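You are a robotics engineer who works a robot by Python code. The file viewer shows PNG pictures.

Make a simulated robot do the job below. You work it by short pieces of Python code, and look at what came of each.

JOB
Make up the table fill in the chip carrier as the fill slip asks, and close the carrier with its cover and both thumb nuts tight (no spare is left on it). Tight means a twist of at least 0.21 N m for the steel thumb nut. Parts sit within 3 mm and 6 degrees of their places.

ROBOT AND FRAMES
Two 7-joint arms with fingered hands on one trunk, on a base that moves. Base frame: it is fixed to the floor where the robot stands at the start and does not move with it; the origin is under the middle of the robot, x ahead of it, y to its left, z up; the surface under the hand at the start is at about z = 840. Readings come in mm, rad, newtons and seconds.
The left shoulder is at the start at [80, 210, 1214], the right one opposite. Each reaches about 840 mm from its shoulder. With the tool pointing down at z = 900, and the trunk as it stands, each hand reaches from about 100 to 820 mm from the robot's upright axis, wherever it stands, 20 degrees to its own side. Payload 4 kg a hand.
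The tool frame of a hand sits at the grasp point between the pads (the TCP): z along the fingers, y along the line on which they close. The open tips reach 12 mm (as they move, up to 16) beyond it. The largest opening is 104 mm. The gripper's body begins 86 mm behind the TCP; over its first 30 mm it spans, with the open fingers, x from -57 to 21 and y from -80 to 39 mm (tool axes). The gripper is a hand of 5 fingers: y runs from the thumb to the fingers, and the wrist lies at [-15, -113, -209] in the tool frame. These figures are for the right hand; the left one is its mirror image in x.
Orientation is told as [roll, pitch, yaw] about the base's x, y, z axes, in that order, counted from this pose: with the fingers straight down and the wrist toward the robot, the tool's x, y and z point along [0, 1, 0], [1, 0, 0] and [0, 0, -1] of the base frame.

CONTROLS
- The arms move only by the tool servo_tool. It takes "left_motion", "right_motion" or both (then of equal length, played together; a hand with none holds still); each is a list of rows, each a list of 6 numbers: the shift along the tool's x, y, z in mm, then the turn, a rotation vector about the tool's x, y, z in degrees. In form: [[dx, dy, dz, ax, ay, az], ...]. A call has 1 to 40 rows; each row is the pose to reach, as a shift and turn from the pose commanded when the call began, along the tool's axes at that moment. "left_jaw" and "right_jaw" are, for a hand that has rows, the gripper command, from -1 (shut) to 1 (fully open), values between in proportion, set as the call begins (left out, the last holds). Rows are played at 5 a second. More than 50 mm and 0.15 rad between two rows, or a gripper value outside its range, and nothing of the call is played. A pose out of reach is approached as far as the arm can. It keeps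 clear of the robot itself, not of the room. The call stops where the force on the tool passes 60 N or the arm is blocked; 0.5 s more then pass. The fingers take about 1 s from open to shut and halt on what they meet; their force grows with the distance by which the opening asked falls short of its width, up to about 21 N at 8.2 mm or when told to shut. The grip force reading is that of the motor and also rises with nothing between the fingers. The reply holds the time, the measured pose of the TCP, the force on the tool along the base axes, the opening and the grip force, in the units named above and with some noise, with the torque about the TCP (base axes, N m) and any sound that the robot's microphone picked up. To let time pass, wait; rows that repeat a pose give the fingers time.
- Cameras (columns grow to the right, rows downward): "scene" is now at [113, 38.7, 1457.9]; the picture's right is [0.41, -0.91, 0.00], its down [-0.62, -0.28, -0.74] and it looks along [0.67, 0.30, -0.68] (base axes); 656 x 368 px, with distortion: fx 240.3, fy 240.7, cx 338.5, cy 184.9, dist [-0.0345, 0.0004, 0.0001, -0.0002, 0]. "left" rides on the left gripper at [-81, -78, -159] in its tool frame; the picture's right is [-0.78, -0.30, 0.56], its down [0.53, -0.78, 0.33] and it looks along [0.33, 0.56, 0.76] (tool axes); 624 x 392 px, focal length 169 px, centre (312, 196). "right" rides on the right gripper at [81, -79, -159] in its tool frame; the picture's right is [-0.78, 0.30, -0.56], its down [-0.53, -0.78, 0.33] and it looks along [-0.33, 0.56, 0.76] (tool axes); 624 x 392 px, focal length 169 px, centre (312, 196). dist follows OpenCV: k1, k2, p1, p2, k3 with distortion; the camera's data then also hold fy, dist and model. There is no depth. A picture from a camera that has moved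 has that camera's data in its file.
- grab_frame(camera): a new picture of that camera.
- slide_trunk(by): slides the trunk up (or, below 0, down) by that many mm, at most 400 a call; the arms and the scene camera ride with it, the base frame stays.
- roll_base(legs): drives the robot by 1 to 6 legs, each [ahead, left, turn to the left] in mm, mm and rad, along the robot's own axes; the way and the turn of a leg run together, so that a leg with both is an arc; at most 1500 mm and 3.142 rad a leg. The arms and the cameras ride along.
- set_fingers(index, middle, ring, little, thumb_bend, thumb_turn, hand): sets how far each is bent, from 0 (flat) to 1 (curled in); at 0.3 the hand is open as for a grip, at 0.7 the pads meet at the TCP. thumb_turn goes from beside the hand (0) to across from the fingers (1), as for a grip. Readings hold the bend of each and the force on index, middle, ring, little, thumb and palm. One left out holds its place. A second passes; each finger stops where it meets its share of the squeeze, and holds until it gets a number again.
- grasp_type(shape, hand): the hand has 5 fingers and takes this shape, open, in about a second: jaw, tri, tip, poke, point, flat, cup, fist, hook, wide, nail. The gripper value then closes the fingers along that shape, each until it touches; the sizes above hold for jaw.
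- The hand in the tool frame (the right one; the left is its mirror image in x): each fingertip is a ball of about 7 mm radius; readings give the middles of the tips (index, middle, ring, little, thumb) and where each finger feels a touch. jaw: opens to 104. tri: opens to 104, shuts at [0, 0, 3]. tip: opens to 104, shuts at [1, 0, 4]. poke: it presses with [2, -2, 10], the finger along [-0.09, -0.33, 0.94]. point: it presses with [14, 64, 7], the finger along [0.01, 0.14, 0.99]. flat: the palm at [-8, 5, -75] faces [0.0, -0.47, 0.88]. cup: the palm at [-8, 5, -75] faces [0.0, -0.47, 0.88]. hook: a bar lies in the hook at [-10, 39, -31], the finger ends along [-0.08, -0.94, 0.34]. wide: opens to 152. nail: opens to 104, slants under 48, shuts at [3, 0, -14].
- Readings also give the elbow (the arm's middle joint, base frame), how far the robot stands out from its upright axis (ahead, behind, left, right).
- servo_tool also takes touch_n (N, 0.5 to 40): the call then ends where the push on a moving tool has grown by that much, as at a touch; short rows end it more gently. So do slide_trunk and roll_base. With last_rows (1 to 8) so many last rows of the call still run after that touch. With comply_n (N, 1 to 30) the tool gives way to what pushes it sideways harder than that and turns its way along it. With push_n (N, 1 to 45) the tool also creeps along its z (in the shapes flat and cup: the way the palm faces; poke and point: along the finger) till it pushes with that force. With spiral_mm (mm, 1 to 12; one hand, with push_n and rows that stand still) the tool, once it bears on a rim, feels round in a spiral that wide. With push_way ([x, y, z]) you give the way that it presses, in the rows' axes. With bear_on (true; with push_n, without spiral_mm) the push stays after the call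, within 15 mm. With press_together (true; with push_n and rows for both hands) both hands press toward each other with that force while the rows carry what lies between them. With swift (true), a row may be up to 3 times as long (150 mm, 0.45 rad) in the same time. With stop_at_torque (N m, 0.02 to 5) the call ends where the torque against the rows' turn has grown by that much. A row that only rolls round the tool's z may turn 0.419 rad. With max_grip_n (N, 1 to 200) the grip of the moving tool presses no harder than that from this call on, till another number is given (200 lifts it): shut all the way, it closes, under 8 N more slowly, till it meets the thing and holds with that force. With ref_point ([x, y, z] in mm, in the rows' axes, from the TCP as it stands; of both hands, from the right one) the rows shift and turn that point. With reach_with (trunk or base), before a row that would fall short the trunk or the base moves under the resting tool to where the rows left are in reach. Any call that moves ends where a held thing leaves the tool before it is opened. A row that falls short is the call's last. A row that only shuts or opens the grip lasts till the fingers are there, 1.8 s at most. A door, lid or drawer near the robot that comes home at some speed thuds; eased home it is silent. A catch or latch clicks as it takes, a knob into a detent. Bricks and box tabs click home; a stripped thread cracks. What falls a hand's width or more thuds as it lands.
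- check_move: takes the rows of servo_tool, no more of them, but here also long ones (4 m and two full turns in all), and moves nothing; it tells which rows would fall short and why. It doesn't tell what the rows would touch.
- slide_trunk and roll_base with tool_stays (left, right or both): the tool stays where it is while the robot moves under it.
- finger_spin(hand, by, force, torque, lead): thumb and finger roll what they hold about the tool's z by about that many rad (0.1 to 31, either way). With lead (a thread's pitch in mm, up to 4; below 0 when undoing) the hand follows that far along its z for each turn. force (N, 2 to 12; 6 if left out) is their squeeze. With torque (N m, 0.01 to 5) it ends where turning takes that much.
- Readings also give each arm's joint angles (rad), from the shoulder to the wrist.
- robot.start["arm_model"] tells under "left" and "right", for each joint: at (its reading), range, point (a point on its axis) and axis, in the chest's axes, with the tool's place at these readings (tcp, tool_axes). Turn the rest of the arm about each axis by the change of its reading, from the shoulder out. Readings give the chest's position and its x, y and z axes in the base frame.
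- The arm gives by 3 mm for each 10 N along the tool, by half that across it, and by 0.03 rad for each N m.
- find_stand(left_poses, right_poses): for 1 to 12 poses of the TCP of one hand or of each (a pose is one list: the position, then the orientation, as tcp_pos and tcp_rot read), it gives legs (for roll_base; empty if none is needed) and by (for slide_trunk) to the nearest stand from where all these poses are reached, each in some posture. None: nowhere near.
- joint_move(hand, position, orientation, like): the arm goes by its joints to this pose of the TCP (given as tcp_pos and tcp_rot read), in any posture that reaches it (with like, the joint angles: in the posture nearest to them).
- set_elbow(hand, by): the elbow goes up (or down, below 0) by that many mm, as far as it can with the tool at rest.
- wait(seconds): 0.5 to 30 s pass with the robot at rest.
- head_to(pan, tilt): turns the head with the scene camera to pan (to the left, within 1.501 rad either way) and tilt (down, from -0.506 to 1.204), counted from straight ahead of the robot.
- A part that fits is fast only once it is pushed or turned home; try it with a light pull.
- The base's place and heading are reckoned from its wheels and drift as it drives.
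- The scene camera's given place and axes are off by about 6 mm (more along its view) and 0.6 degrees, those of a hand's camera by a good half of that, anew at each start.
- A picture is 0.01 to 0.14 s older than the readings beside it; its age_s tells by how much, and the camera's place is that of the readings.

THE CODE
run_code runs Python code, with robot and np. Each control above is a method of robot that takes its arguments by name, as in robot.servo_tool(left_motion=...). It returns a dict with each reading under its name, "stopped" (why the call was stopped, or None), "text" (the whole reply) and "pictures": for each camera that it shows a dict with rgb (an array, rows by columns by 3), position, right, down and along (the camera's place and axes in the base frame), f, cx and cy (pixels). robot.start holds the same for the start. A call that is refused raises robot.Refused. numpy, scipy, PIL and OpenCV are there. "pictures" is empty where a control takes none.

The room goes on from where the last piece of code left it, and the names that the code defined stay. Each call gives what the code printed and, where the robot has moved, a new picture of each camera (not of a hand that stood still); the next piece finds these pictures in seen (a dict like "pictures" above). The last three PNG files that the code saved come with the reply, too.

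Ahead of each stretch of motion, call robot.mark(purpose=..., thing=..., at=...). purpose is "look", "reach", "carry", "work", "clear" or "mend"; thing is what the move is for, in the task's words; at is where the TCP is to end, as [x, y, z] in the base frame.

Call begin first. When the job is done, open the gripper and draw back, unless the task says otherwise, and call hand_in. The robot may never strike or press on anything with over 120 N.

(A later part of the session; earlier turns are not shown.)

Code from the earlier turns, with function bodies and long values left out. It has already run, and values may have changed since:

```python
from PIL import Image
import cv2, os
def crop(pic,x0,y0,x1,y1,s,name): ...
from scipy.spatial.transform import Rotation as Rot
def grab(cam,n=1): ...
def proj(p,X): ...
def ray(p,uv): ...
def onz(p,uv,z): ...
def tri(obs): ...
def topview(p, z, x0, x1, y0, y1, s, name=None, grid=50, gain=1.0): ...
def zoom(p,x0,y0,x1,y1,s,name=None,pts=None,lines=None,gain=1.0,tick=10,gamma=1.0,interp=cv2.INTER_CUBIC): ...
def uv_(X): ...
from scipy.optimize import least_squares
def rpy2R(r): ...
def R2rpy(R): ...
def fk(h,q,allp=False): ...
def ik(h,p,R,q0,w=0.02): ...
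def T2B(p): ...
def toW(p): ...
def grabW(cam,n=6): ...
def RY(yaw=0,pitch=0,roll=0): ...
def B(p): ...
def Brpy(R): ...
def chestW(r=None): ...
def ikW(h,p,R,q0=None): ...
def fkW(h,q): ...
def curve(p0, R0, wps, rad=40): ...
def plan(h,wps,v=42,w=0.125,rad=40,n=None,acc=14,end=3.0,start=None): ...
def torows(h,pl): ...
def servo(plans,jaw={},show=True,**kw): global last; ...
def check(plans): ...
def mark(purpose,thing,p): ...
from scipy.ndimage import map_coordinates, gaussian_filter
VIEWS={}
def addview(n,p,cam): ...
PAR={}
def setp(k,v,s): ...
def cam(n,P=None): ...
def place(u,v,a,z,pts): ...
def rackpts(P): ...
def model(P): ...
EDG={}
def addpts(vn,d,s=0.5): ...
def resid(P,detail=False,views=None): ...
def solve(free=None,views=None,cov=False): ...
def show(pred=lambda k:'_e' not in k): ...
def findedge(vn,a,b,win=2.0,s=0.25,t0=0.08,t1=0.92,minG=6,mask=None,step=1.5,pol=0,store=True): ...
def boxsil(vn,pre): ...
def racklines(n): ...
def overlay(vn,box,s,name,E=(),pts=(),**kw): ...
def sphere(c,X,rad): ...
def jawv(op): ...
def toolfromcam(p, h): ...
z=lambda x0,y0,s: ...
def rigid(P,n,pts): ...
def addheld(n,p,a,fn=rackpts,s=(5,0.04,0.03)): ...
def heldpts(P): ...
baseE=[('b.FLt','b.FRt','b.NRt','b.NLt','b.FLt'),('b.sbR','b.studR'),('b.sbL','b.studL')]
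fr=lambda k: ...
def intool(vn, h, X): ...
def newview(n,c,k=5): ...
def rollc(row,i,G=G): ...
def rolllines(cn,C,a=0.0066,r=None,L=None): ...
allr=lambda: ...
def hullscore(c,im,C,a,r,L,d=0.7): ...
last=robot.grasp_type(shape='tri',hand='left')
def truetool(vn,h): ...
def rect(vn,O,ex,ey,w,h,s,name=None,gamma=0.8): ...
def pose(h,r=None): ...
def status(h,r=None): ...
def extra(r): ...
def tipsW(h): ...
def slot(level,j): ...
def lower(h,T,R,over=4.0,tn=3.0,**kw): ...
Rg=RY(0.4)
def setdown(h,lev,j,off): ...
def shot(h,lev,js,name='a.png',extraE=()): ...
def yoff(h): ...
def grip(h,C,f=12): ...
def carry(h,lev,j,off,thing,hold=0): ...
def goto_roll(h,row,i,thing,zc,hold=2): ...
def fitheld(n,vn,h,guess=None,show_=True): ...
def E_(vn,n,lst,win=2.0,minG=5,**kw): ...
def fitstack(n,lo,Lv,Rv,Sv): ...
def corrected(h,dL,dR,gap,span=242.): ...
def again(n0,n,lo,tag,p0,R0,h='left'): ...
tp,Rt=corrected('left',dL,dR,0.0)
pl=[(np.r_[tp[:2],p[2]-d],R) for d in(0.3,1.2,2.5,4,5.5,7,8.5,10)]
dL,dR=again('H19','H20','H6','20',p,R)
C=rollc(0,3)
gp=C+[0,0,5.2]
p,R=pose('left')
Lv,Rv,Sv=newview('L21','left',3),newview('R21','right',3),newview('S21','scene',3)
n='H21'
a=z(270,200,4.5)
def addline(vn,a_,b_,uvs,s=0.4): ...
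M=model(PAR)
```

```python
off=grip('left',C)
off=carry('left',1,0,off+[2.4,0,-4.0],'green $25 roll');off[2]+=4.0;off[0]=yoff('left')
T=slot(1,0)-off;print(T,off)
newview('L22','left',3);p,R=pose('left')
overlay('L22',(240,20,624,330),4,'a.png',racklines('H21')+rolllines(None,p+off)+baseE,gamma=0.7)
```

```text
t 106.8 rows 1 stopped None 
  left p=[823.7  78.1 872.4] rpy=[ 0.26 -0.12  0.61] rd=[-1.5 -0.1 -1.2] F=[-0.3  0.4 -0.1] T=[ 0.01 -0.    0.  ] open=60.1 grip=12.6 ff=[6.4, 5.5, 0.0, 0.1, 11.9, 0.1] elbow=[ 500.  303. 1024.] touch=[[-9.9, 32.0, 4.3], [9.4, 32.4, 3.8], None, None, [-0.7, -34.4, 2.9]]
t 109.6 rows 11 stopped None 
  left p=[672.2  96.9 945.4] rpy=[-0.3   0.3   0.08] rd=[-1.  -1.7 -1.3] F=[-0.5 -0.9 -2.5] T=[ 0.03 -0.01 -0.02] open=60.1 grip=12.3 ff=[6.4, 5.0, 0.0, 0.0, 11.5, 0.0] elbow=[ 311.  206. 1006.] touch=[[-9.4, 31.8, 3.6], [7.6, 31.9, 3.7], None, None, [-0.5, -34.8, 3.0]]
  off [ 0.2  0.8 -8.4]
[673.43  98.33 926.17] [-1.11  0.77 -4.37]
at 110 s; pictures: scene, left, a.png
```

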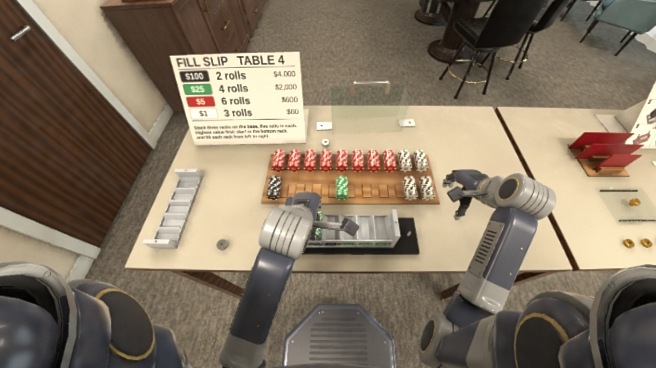

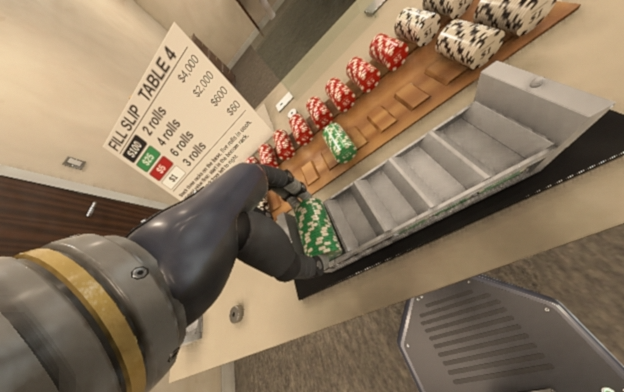

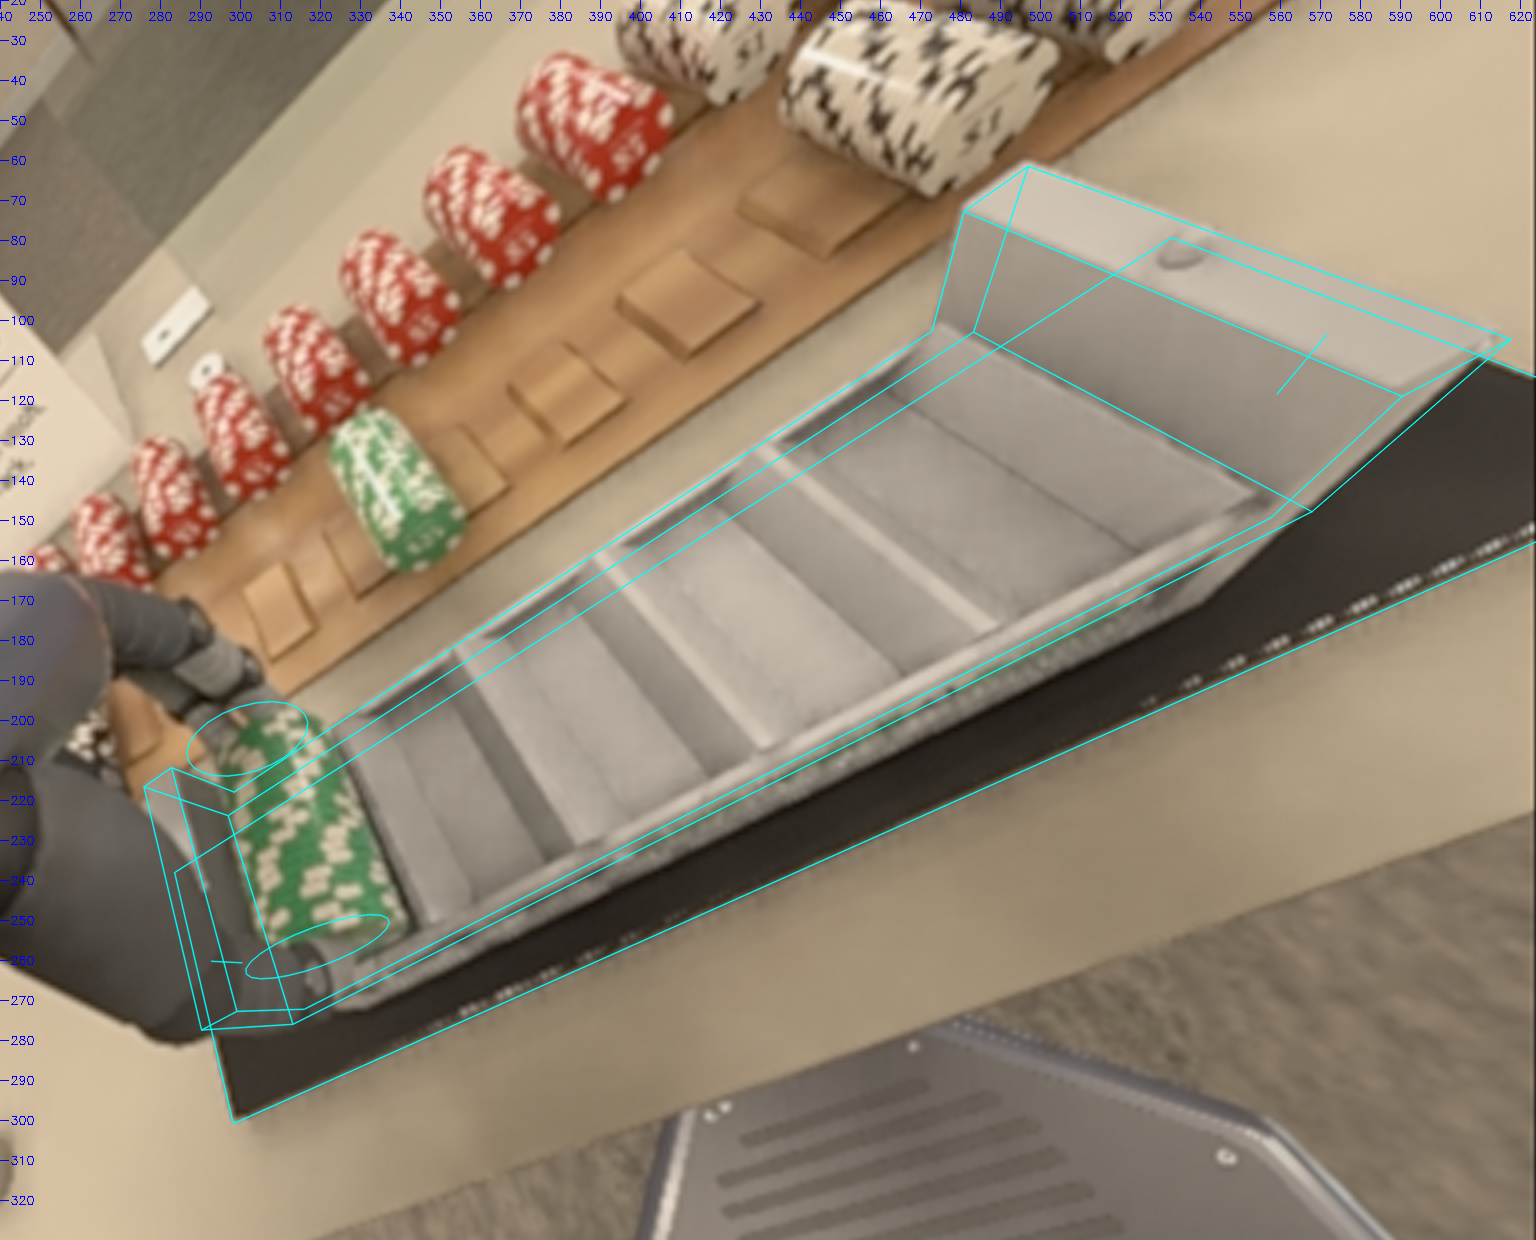

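```python
print(last['text'])
newview('R22','right',3);newview('S22','scene',3)
A1=overlay('L22',(262,165,372,285),7,None,rolllines(None,p+off)+[sphere(cam('L22'),X,6.3) for X in tipsW('left')[[0,1,4]]],gamma=0.7)
A2=zoom(VIEWS['L21'],262,165,372,285,7,None,gamma=0.7)
A3=zoom(VIEWS['L22'],262,165,372,285,7,None,gamma=0.7)
A4=zoom(VIEWS['L9'],262,165,372,285,7,None,gamma=0.7)
Image.fromarray(np.vstack([np.hstack([A1,A2]),np.hstack([A3,A4])])).save('a.png')
overlay('S22',(265,195,435,270),9,'c.png',racklines('H21'),['H21.pinL','H21.pinR'],gamma=0.8)
overlay('R22',(0,90,200,290),7,'b.png',racklines('H21'),gamma=0.8)
```

```text
clock: 109.6
left_tcp_pos: [629.3, 252.0, 944.1]
left_tcp_rot: [-0.004, 0.009, 0.241]
left_wrist_force: [-0.3, -1.0, -2.5]
left_ft_torque: [0.03, 0.0, -0.02]
left_opening: 60.1
left_grip_force: 12.3
left_shape: tri
left_bend: [0.47, 0.47, 1.0, 1.0, 0.47, 0.99]
left_finger forces: [6.4, 5.0, 0.0, 0.0, 11.5, 0.0]
left_fingertips: [[-8.2, 37.2, 3.7], [8.6, 37.4, 3.6], [25.0, -4.1, -65.4], [37.4, -5.6, -70.4], [-0.5, -38.8, 3.1]]
left_touch: [[-9.4, 31.8, 3.6], [7.6, 31.9, 3.7], -, -, [-0.5, -34.8, 3.0]]
left_joint angles: [0.679, -0.264, -1.194, 2.136, -0.49, -1.419, 0.34]
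left_elbow: [252.9, 273.7, 1006.0]
right_tcp_pos: [787.7, -92.9, 942.4]
right_tcp_rot: [0.005, 0.003, 0.249]
right_wrist_force: [-0.8, 0.4, 1.6]
right_ft_torque: [0.02, 0.0, 0.02]
right_opening: 83.4
right_grip_force: 0.0
right_shape: tri
right_bend: [0.38, 0.38, 0.95, 0.96, 0.38, 0.98]
right_finger forces: [0.0, 0.0, 0.0, 0.0, 0.0, 0.0]
right_fingertips: [[9.0, 49.4, 4.2], [-8.8, 49.4, 4.1], [-25.0, -6.5, -55.2], [-35.3, -8.4, -61.3], [0.4, -50.2, 3.9]]
right_joint angles: [0.204, 0.096, 0.279, 1.969, 0.267, -1.484, -0.435]
right_elbow: [433.8, -76.8, 994.8]
left joints allow a turn about the tool's z of: [4.538, -2.443]
trunk travel left (down, up): [-670.0, 170.0]
robot x, y, heading: [293.4, 101.4, 0.249]
stands out: [503.0, 270.0, 301.0, 376.0]
chest position: [296.1, 104.1, 1294.3]
chest axes: [[0.9694, 0.2457, -0.0016], [-0.2457, 0.9694, 0.0002], [0.0017, 0.0002, 1.0]]
head pan, tilt: [0.0, 0.998]
at 110 s; pictures: a.png, c.png, b.png
```

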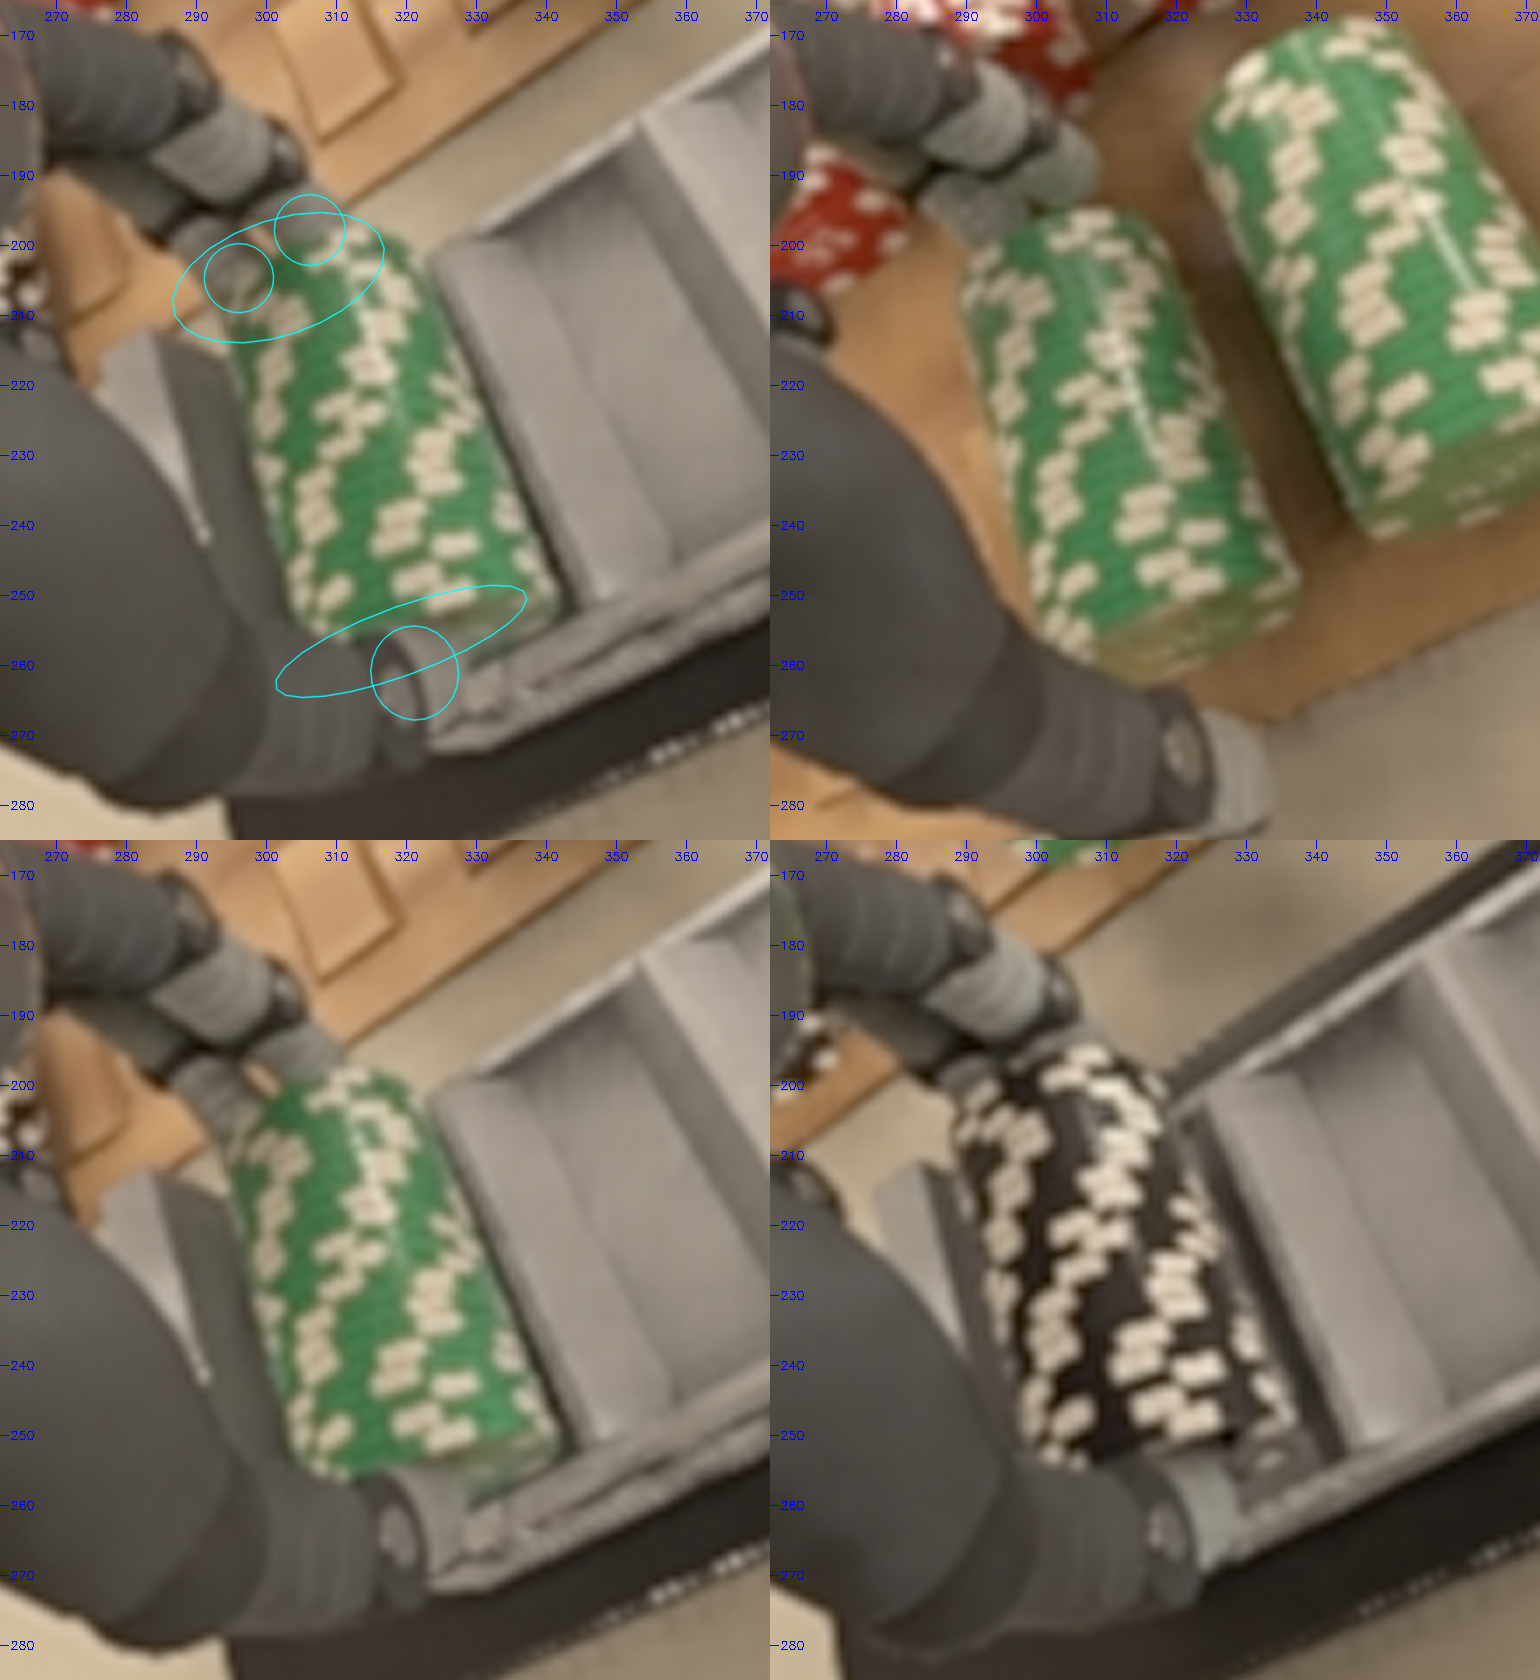

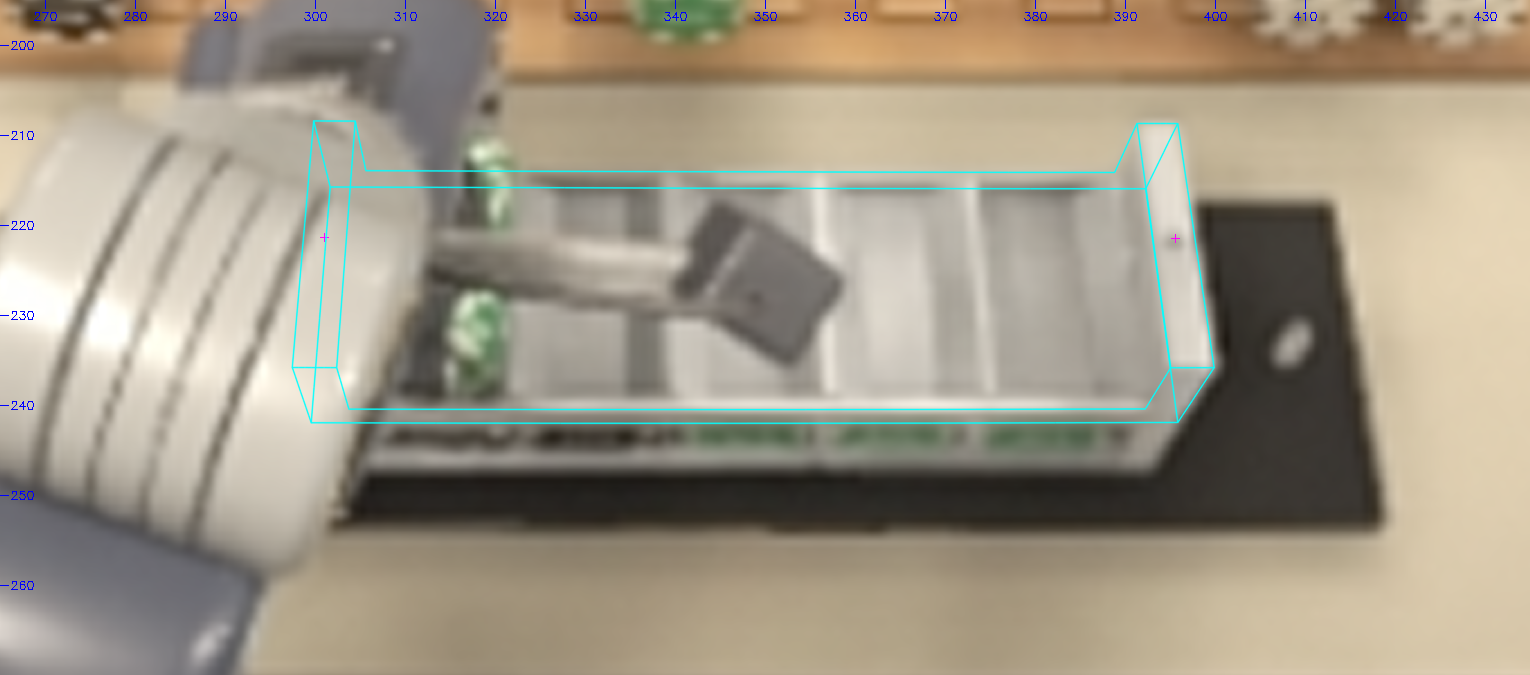

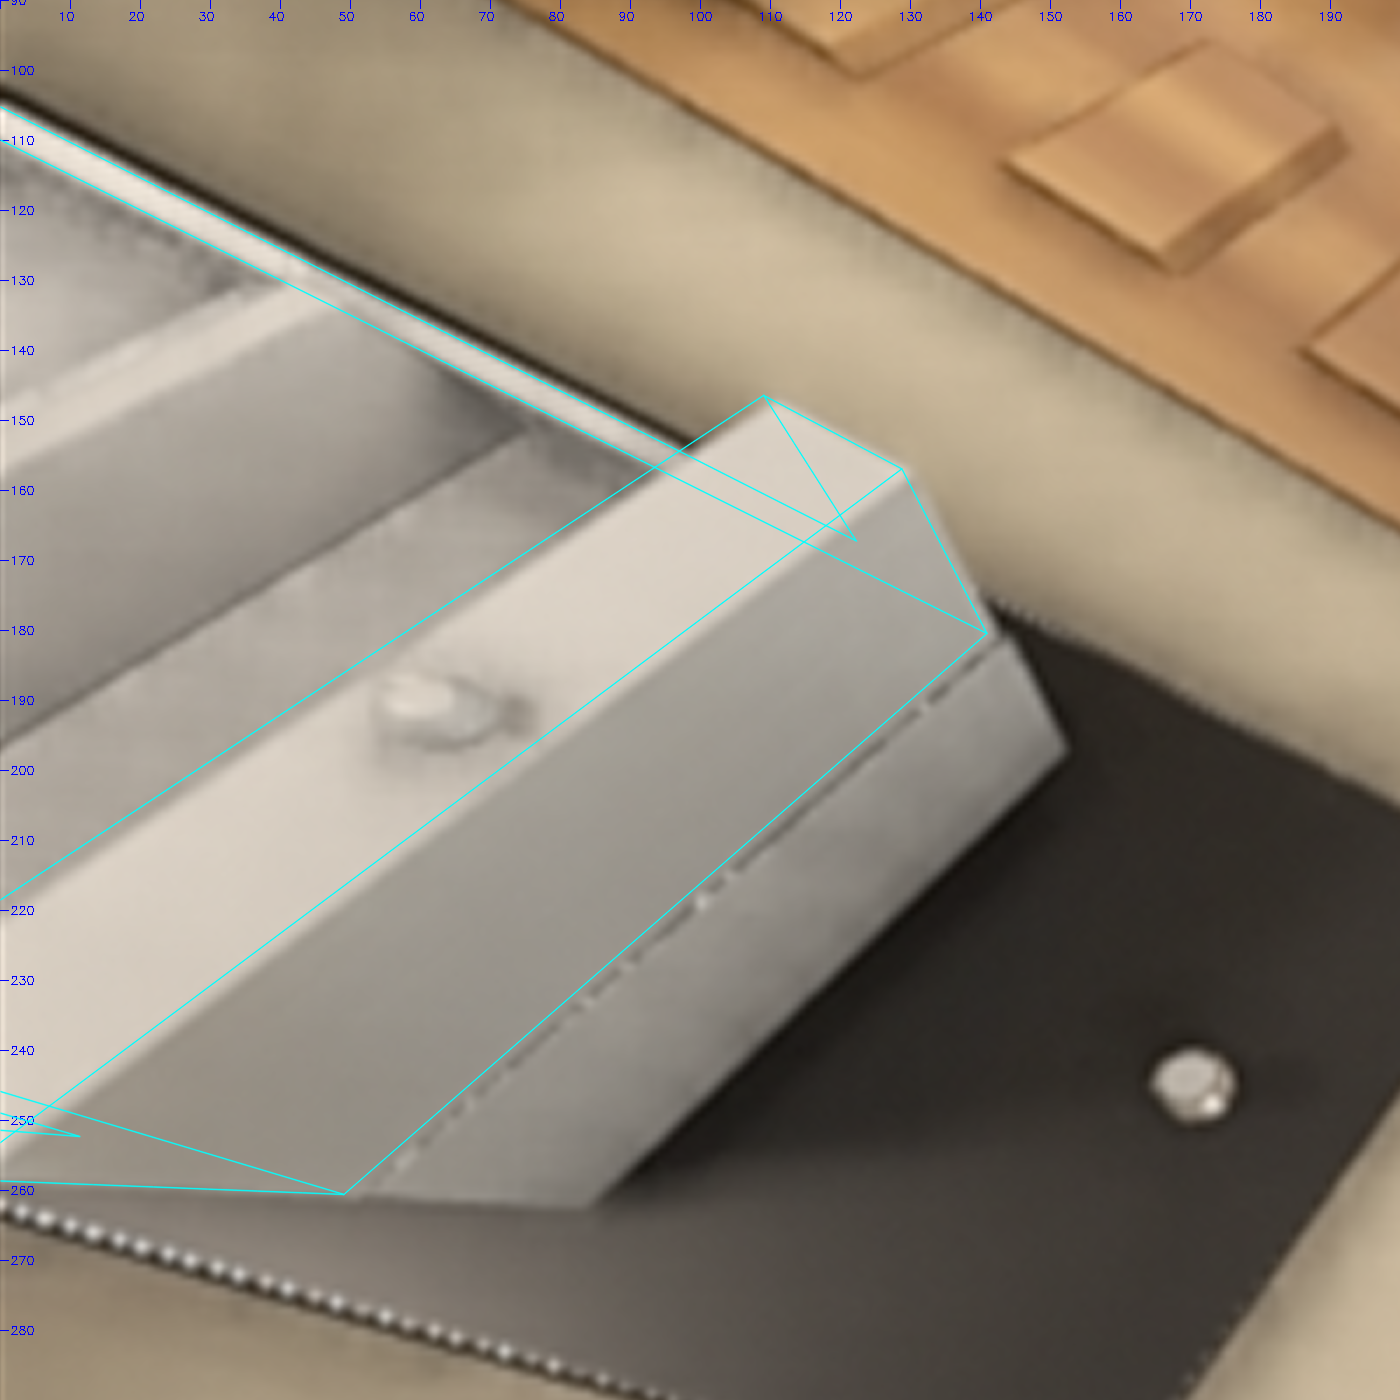

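```python
def fitlevel(n,Lv=None,Rv=None,Sv=None):
    for win in(3.0,1.5):
        if Lv:
            E_(Lv,n,[('RNot','RFot'),('RNit','RFit'),('RFot','RFit'),('RFit','RFis'),('LFis','RFis',0.3,0.9),('LFot','LFit',0.2,0.8),('LNit','LFit',0.6,0.92),('LFit','LFis',0.1,0.5)],win,minG=4)
            E_(Lv,'H6',[('LNob','RNob',0.2,0.95),('RNot','RNob')],win,minG=10)
            E_(Lv,'b',[('FLt','NLt',0.8,0.97),('FRt','NRt',0.72,0.9),('NLb','NRb',0.02,0.15)],win,minG=20)
            a_,b_=boxsil(Lv,'t.')[1];findedge(Lv,a_,b_,minG=15,s=0.35,t0=0.4,t1=0.95)
        if Rv:
            E_(Rv,n,[('RNot','RFot'),('RNit','RFit'),('RFot','RFit'),('RFot','RFob'),('RNot','RNob'),('LFis','RFis',0.6,0.85)],win)
            E_(Rv,'H6',[('RNob','RFob'),('RFot','RFob'),('RNot','RNob')],win)
            E_(Rv,'b',[('FRt','NRt'),('FLt','FRt',0.88,0.98)],win,minG=25)
        vs=[v for v in(Lv,Rv) if v]
        solve(lambda k:k.startswith(tuple([n+'_']+[v+'_' for v in vs])),views=vs)
    show(lambda k:k.startswith(n+'_'))
    for k,e in resid(PAR,True,vs).items():
        if abs(e[0])>0.5: print(k,e)
addheld('H22',[672,7.5,900.5],0.013,s=(3,0.02,0.02));fitlevel('H22','L22','R22')
M=model(PAR);print((M['H22.holeL']-M['H6.pbL']).round(1),(M['H22.holeR']-M['H6.pbR']).round(1))
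tt,RR=truetool('L22','left');print(tt-p)
overlay('L22',(255,165,455,310),8,'a.png',racklines('H22')+rolllines(None,tt+[-1.1,0.8,-9.9])+baseE,gamma=0.7)
```

```text
H22_u=671.33(0.16)  H22_v=8.16(0.18)  H22_z=900.92(0.33)  H22_a=0.92(0.09)  H22_rx=0.67(0.12)  H22_ry=0.12(0.20)
('L22', 't.NLb', 't.NRb') [-0.61  0.94 54.  ]
('L22', 'H22.LFis', 'H22.RFis') [ 0.95  0.96 18.  ]
('R22', 'H22.RNot', 'H22.RFot') [-1.31  0.36  3.  ]
('R22', 'H22.RFot', 'H22.RFob') [-0.61  0.11 12.  ]
[-2.4  1.3  3.3] [-0.8  1.3  0.4]
[-0.89  0.11 -0.22]
at 110 s; pictures: a.png
```

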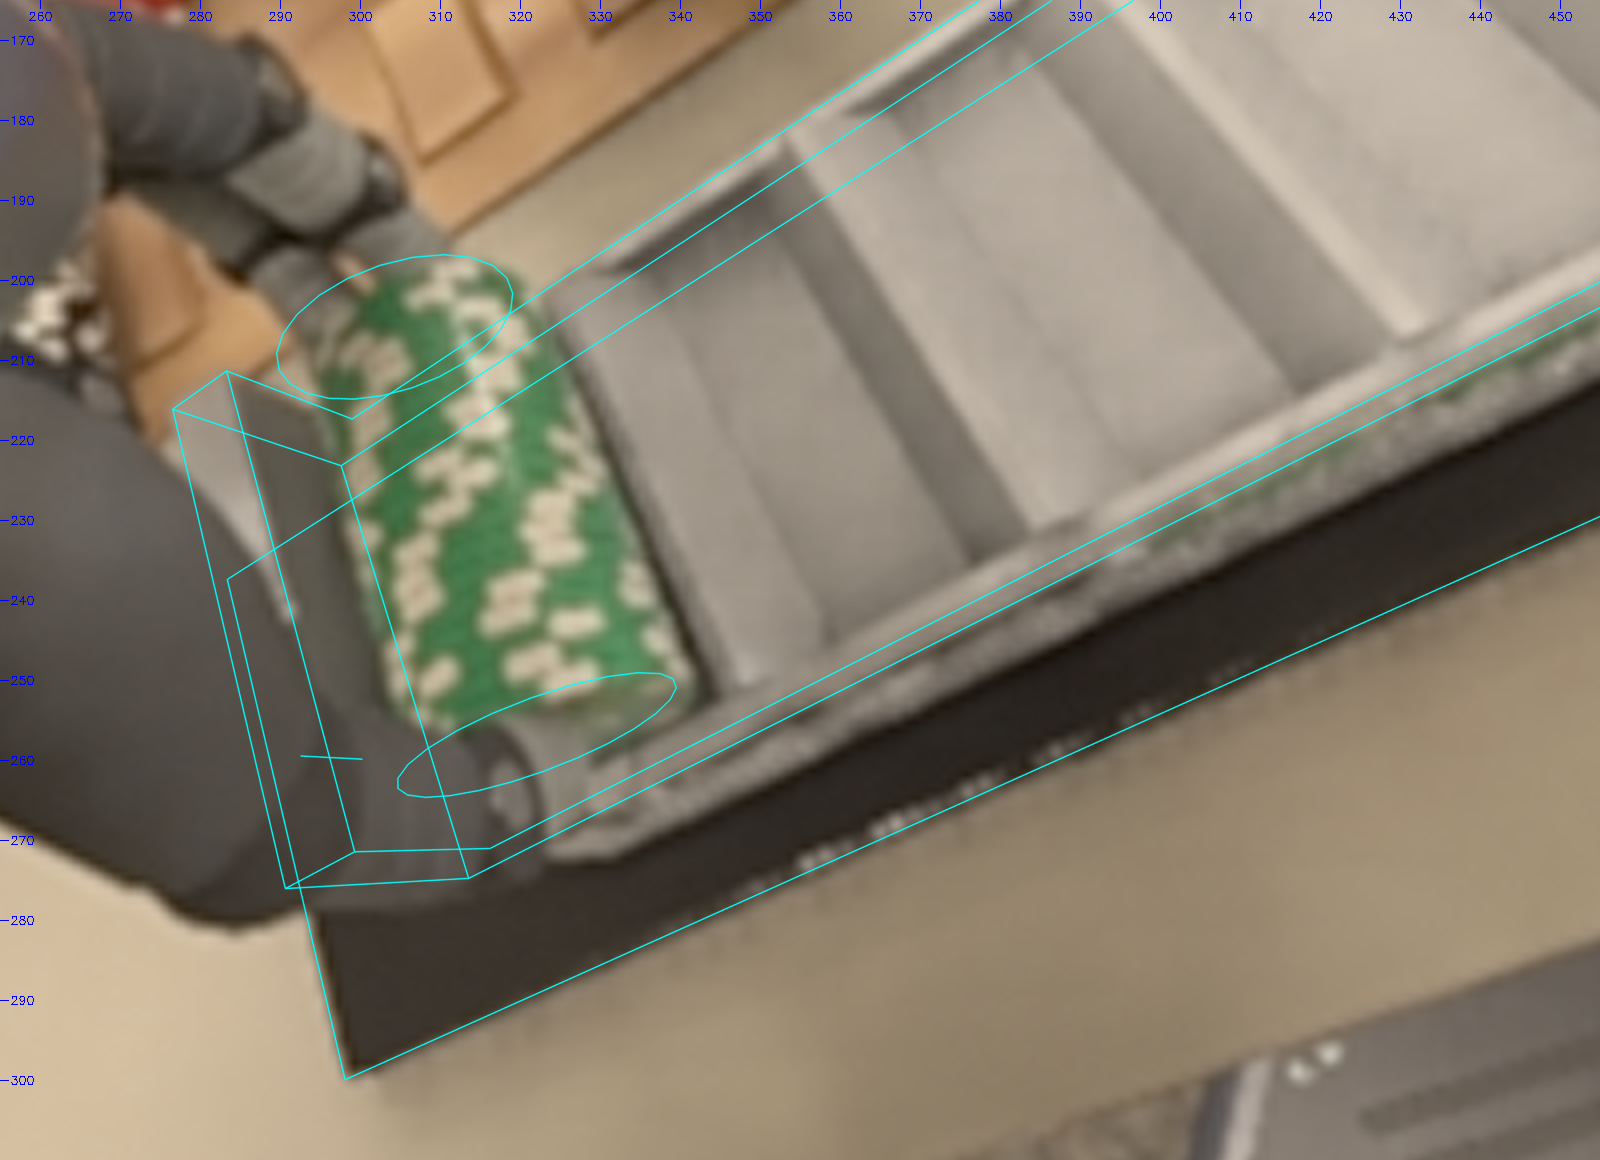

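```python
def rolltrack(v0,C0,v1,C1,h):
    c0,c1=cam(v0),cam(v1);sg=-1 if h=='left' else 1
    ph,ax=np.meshgrid(np.radians(np.linspace(-15,80,26))*sg,np.linspace(-24,29,40))
    L=np.stack([ax,19.5*np.sin(ph),19.5*np.cos(ph)],-1).reshape(-1,3)
    def samp(c,X,s):
        im=cv2.GaussianBlur(c['f32'].mean(2),(0,0),s);q=proj(c,X);v=map_coordinates(im,[q[:,1],q[:,0]],order=1)
        v=v.reshape(ax.shape);v=v-gaussian_filter(v,6);return (v/v.std()).ravel()
    best=None
    for dz in(0,-4,-8):
        x=np.array([0,0,dz,0,0,0.])
        for s in(1.5,0.6):
            ref=samp(c0,L+C0,s)
            f=lambda x:np.r_[samp(c1,Rot.from_rotvec(np.radians(x[3:])).apply(L)+C1+x[:3],s)-ref,x[3:]*0.3]
            o=least_squares(f,x,diff_step=None,x_scale=1.0,jac=lambda x:np.stack([(f(x+d)-f(x-d))/0.3 for d in np.eye(6)*0.15],1),max_nfev=25);x=o.x
        if best is None or o.cost<best[0]: best=(o.cost,x)
    print('  track',best[1].round(1),'cost',round(best[0]))
    return C1+best[1][:3]
Cr=rolltrack('L21',C,'L22',tt+[-1.1,0.8,-4.4],'left');print(Cr,Cr-tt)
overlay('L22',(262,165,372,285),9,'a.png',rolllines(None,Cr),gamma=0.7)
```

```text
track [ 0.  -1.1 -6.7 -2.9  1.8 -0.3] cost 78
[670.2   96.69 934.03] [ -1.09  -0.34 -11.14]
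at 110 s; pictures: a.png
```

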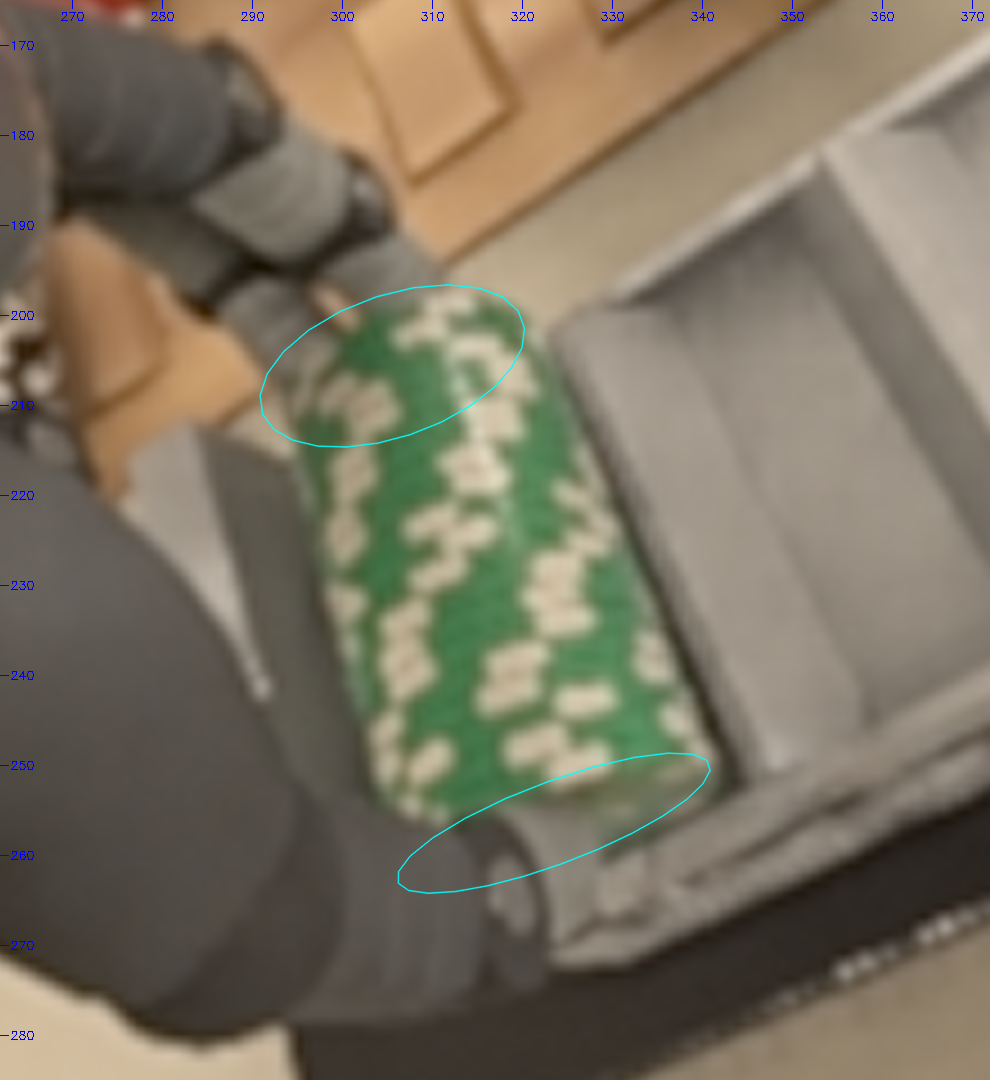

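```python
p,R=pose('left');off=Cr-p;print(off)
mark('mend','second chip rack',np.array([675.3,99.3,927.5])-off)
pts=[(670.4,98.5,932),(670.4,99.3,929.5),(670.8,99.3,927.5),(672,99.3,927.3),(673.2,99.3,927.3),(674.3,99.3,927.3),(675.4,99.3,927.3),(676.0,99.3,927.3)]
r=servo({'left':[(np.array(q)-off,R) for q in pts]},touch_n=3.5)
newview('L23','left',3);newview('R23','right',3)
addheld('H23',[672.7,7.5,899.3],0.009,s=(3,0.02,0.02));fitlevel('H23','L23','R23')
M=model(PAR);print((M['H23.holeL']-M['H6.pbL']).round(1),(M['H23.holeR']-M['H6.pbR']).round(1))
tt,RR=truetool('L23','left');print(tt-pose('left')[0])
Cr=rolltrack('L21',C,'L23',tt+[-1.1,-0.3,-7],'left');print(Cr,Cr-tt)
overlay('L23',(255,165,455,310),8,'a.png',racklines('H23')+rolllines(None,Cr)+baseE,gamma=0.7)
```

```text
[ -1.98  -0.23 -11.37]
t 111.3 rows 8 stopped None 
  left p=[675.8 100.6 939.5] rpy=[-0.41  0.38  0.13] rd=[ 1.  -1.  -1.8] F=[-1.5  0.3 -2. ] T=[-0.02  0.01  0.01] open=59.9 grip=11.9 ff=[6.0, 4.8, 0.1, 0.1, 12.1, 0.1] elbow=[ 310.  202. 1006.] touch=[[-9.5, 31.9, 4.1], [8.1, 32.2, 4.2], None, None, [0.3, -33.3, 3.1]]
H23_u=673.31(0.15)  H23_v=7.64(0.18)  H23_z=898.18(0.32)  H23_a=0.25(0.08)  H23_rx=-0.07(0.11)  H23_ry=-0.13(0.17)
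('L23', 't.NLb', 't.NRb') [-0.55  1.02 55.  ]
[ 1.   0.8 -1. ] [-0.2  0.8 -0.7]
[ 0.27  0.19 -1.  ]
  track [-0.7 -0.6 -3.5 -3.4  2.3  0.1] cost 76
[674.26  99.86 928.07] [ -1.82  -0.89 -10.46]
at 111 s; pictures: scene, left, a.png
```

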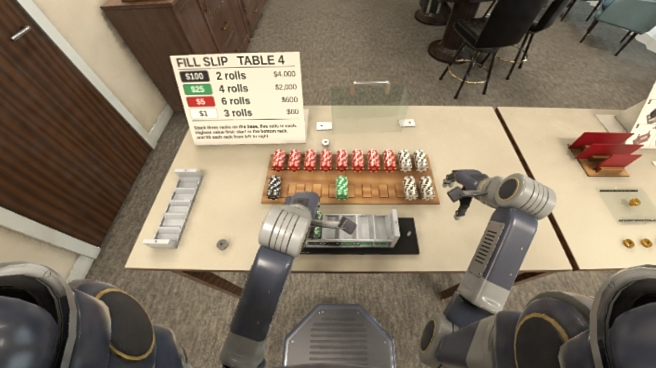

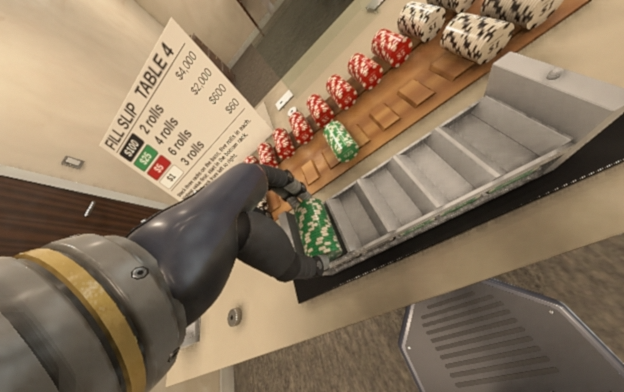

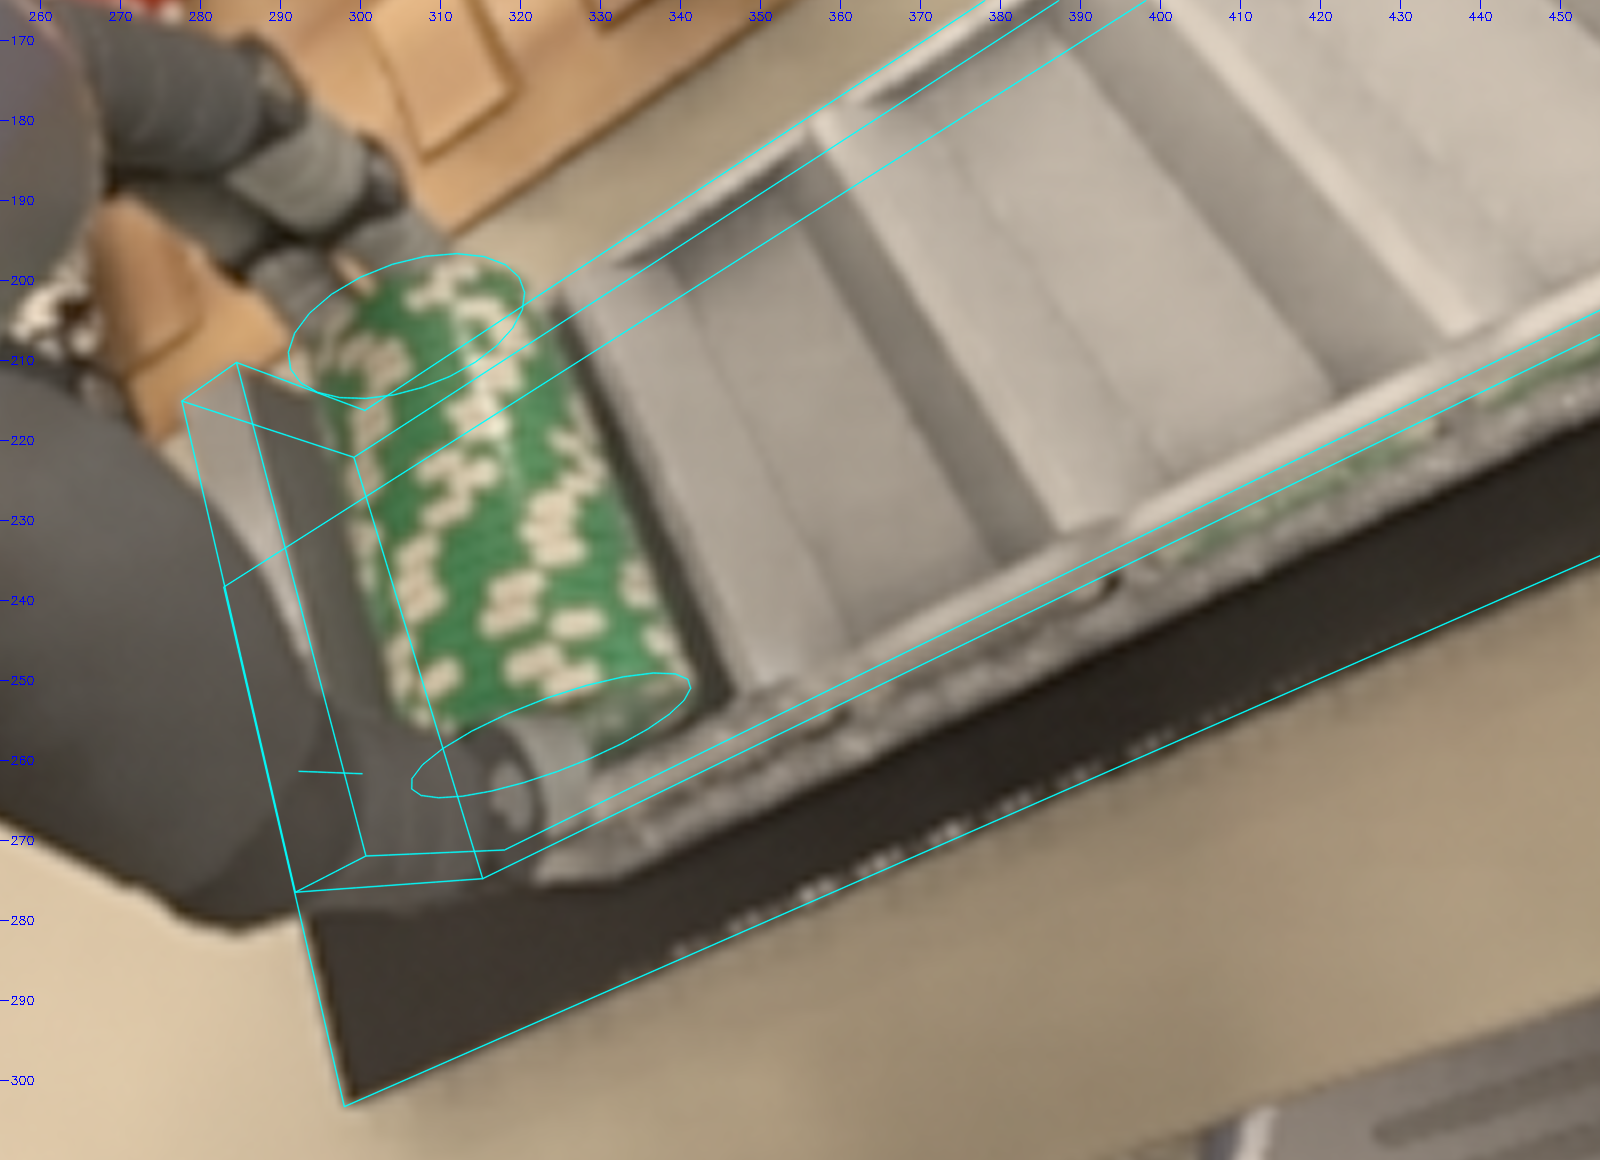

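```python
def slot(level,j): 
    y=(2-j)*46.0
    return np.array([673.2-0.006*y,7.3+y,853.5+45.2*level+22.8])
p,R=pose('left');off=Cr-p
mark('carry','green $25 roll',slot(1,0)-off)
r=lower('left',slot(1,0)-off+[0.3,0,0],R);print('err',(pose('left')[0]+off-slot(1,0)).round(1))
shot('left',1,[0],'a.png',racklines('H23'))
t13=truetool('R13','right')[0];print('right-hand slip check:');rolltrack('R12',rollc(0,5),'R13',t13+[-1.3,1.4,-3.2],'right')
t9=truetool('L9','left')[0];print('left first roll:');rolltrack('L8',rollc(0,2),'L9',t9+[0,-1.1,-3.2],'left')
```

```text
t 112.4 rows 5 stopped stopped in row 3 (left hand): the force on the tool changed by as much as was asked; the commanded pose now lies on the row's line, as far along as the tool got 
  left p=[675.2 100.8 936.3] rpy=[-0.32  0.27  0.02] rd=[ 0.2 -1.1 -0.7] F=[-0.8 -0.9 -1.2] T=[-0.04 -0.02 -0.01] open=60.5 grip=11.5 ff=[5.3, 5.2, 0.1, 0.0, 11.5, 0.0] elbow=[ 309.  201. 1008.] touch=[[-8.9, 31.7, 4.2], [9.0, 32.0, 4.3], None, None, [0.0, -33.4, 3.3]]
err [1.  0.8 3.4]
right-hand slip check:
  track [-0.8 -0.4 -0.9  0.4 -1.1  0.1] cost 31
left first roll:
  track [ 1.2  0.1 -0.7  0.1 -0.2  0.4] cost 49
at 112 s; pictures: scene, a.png
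```

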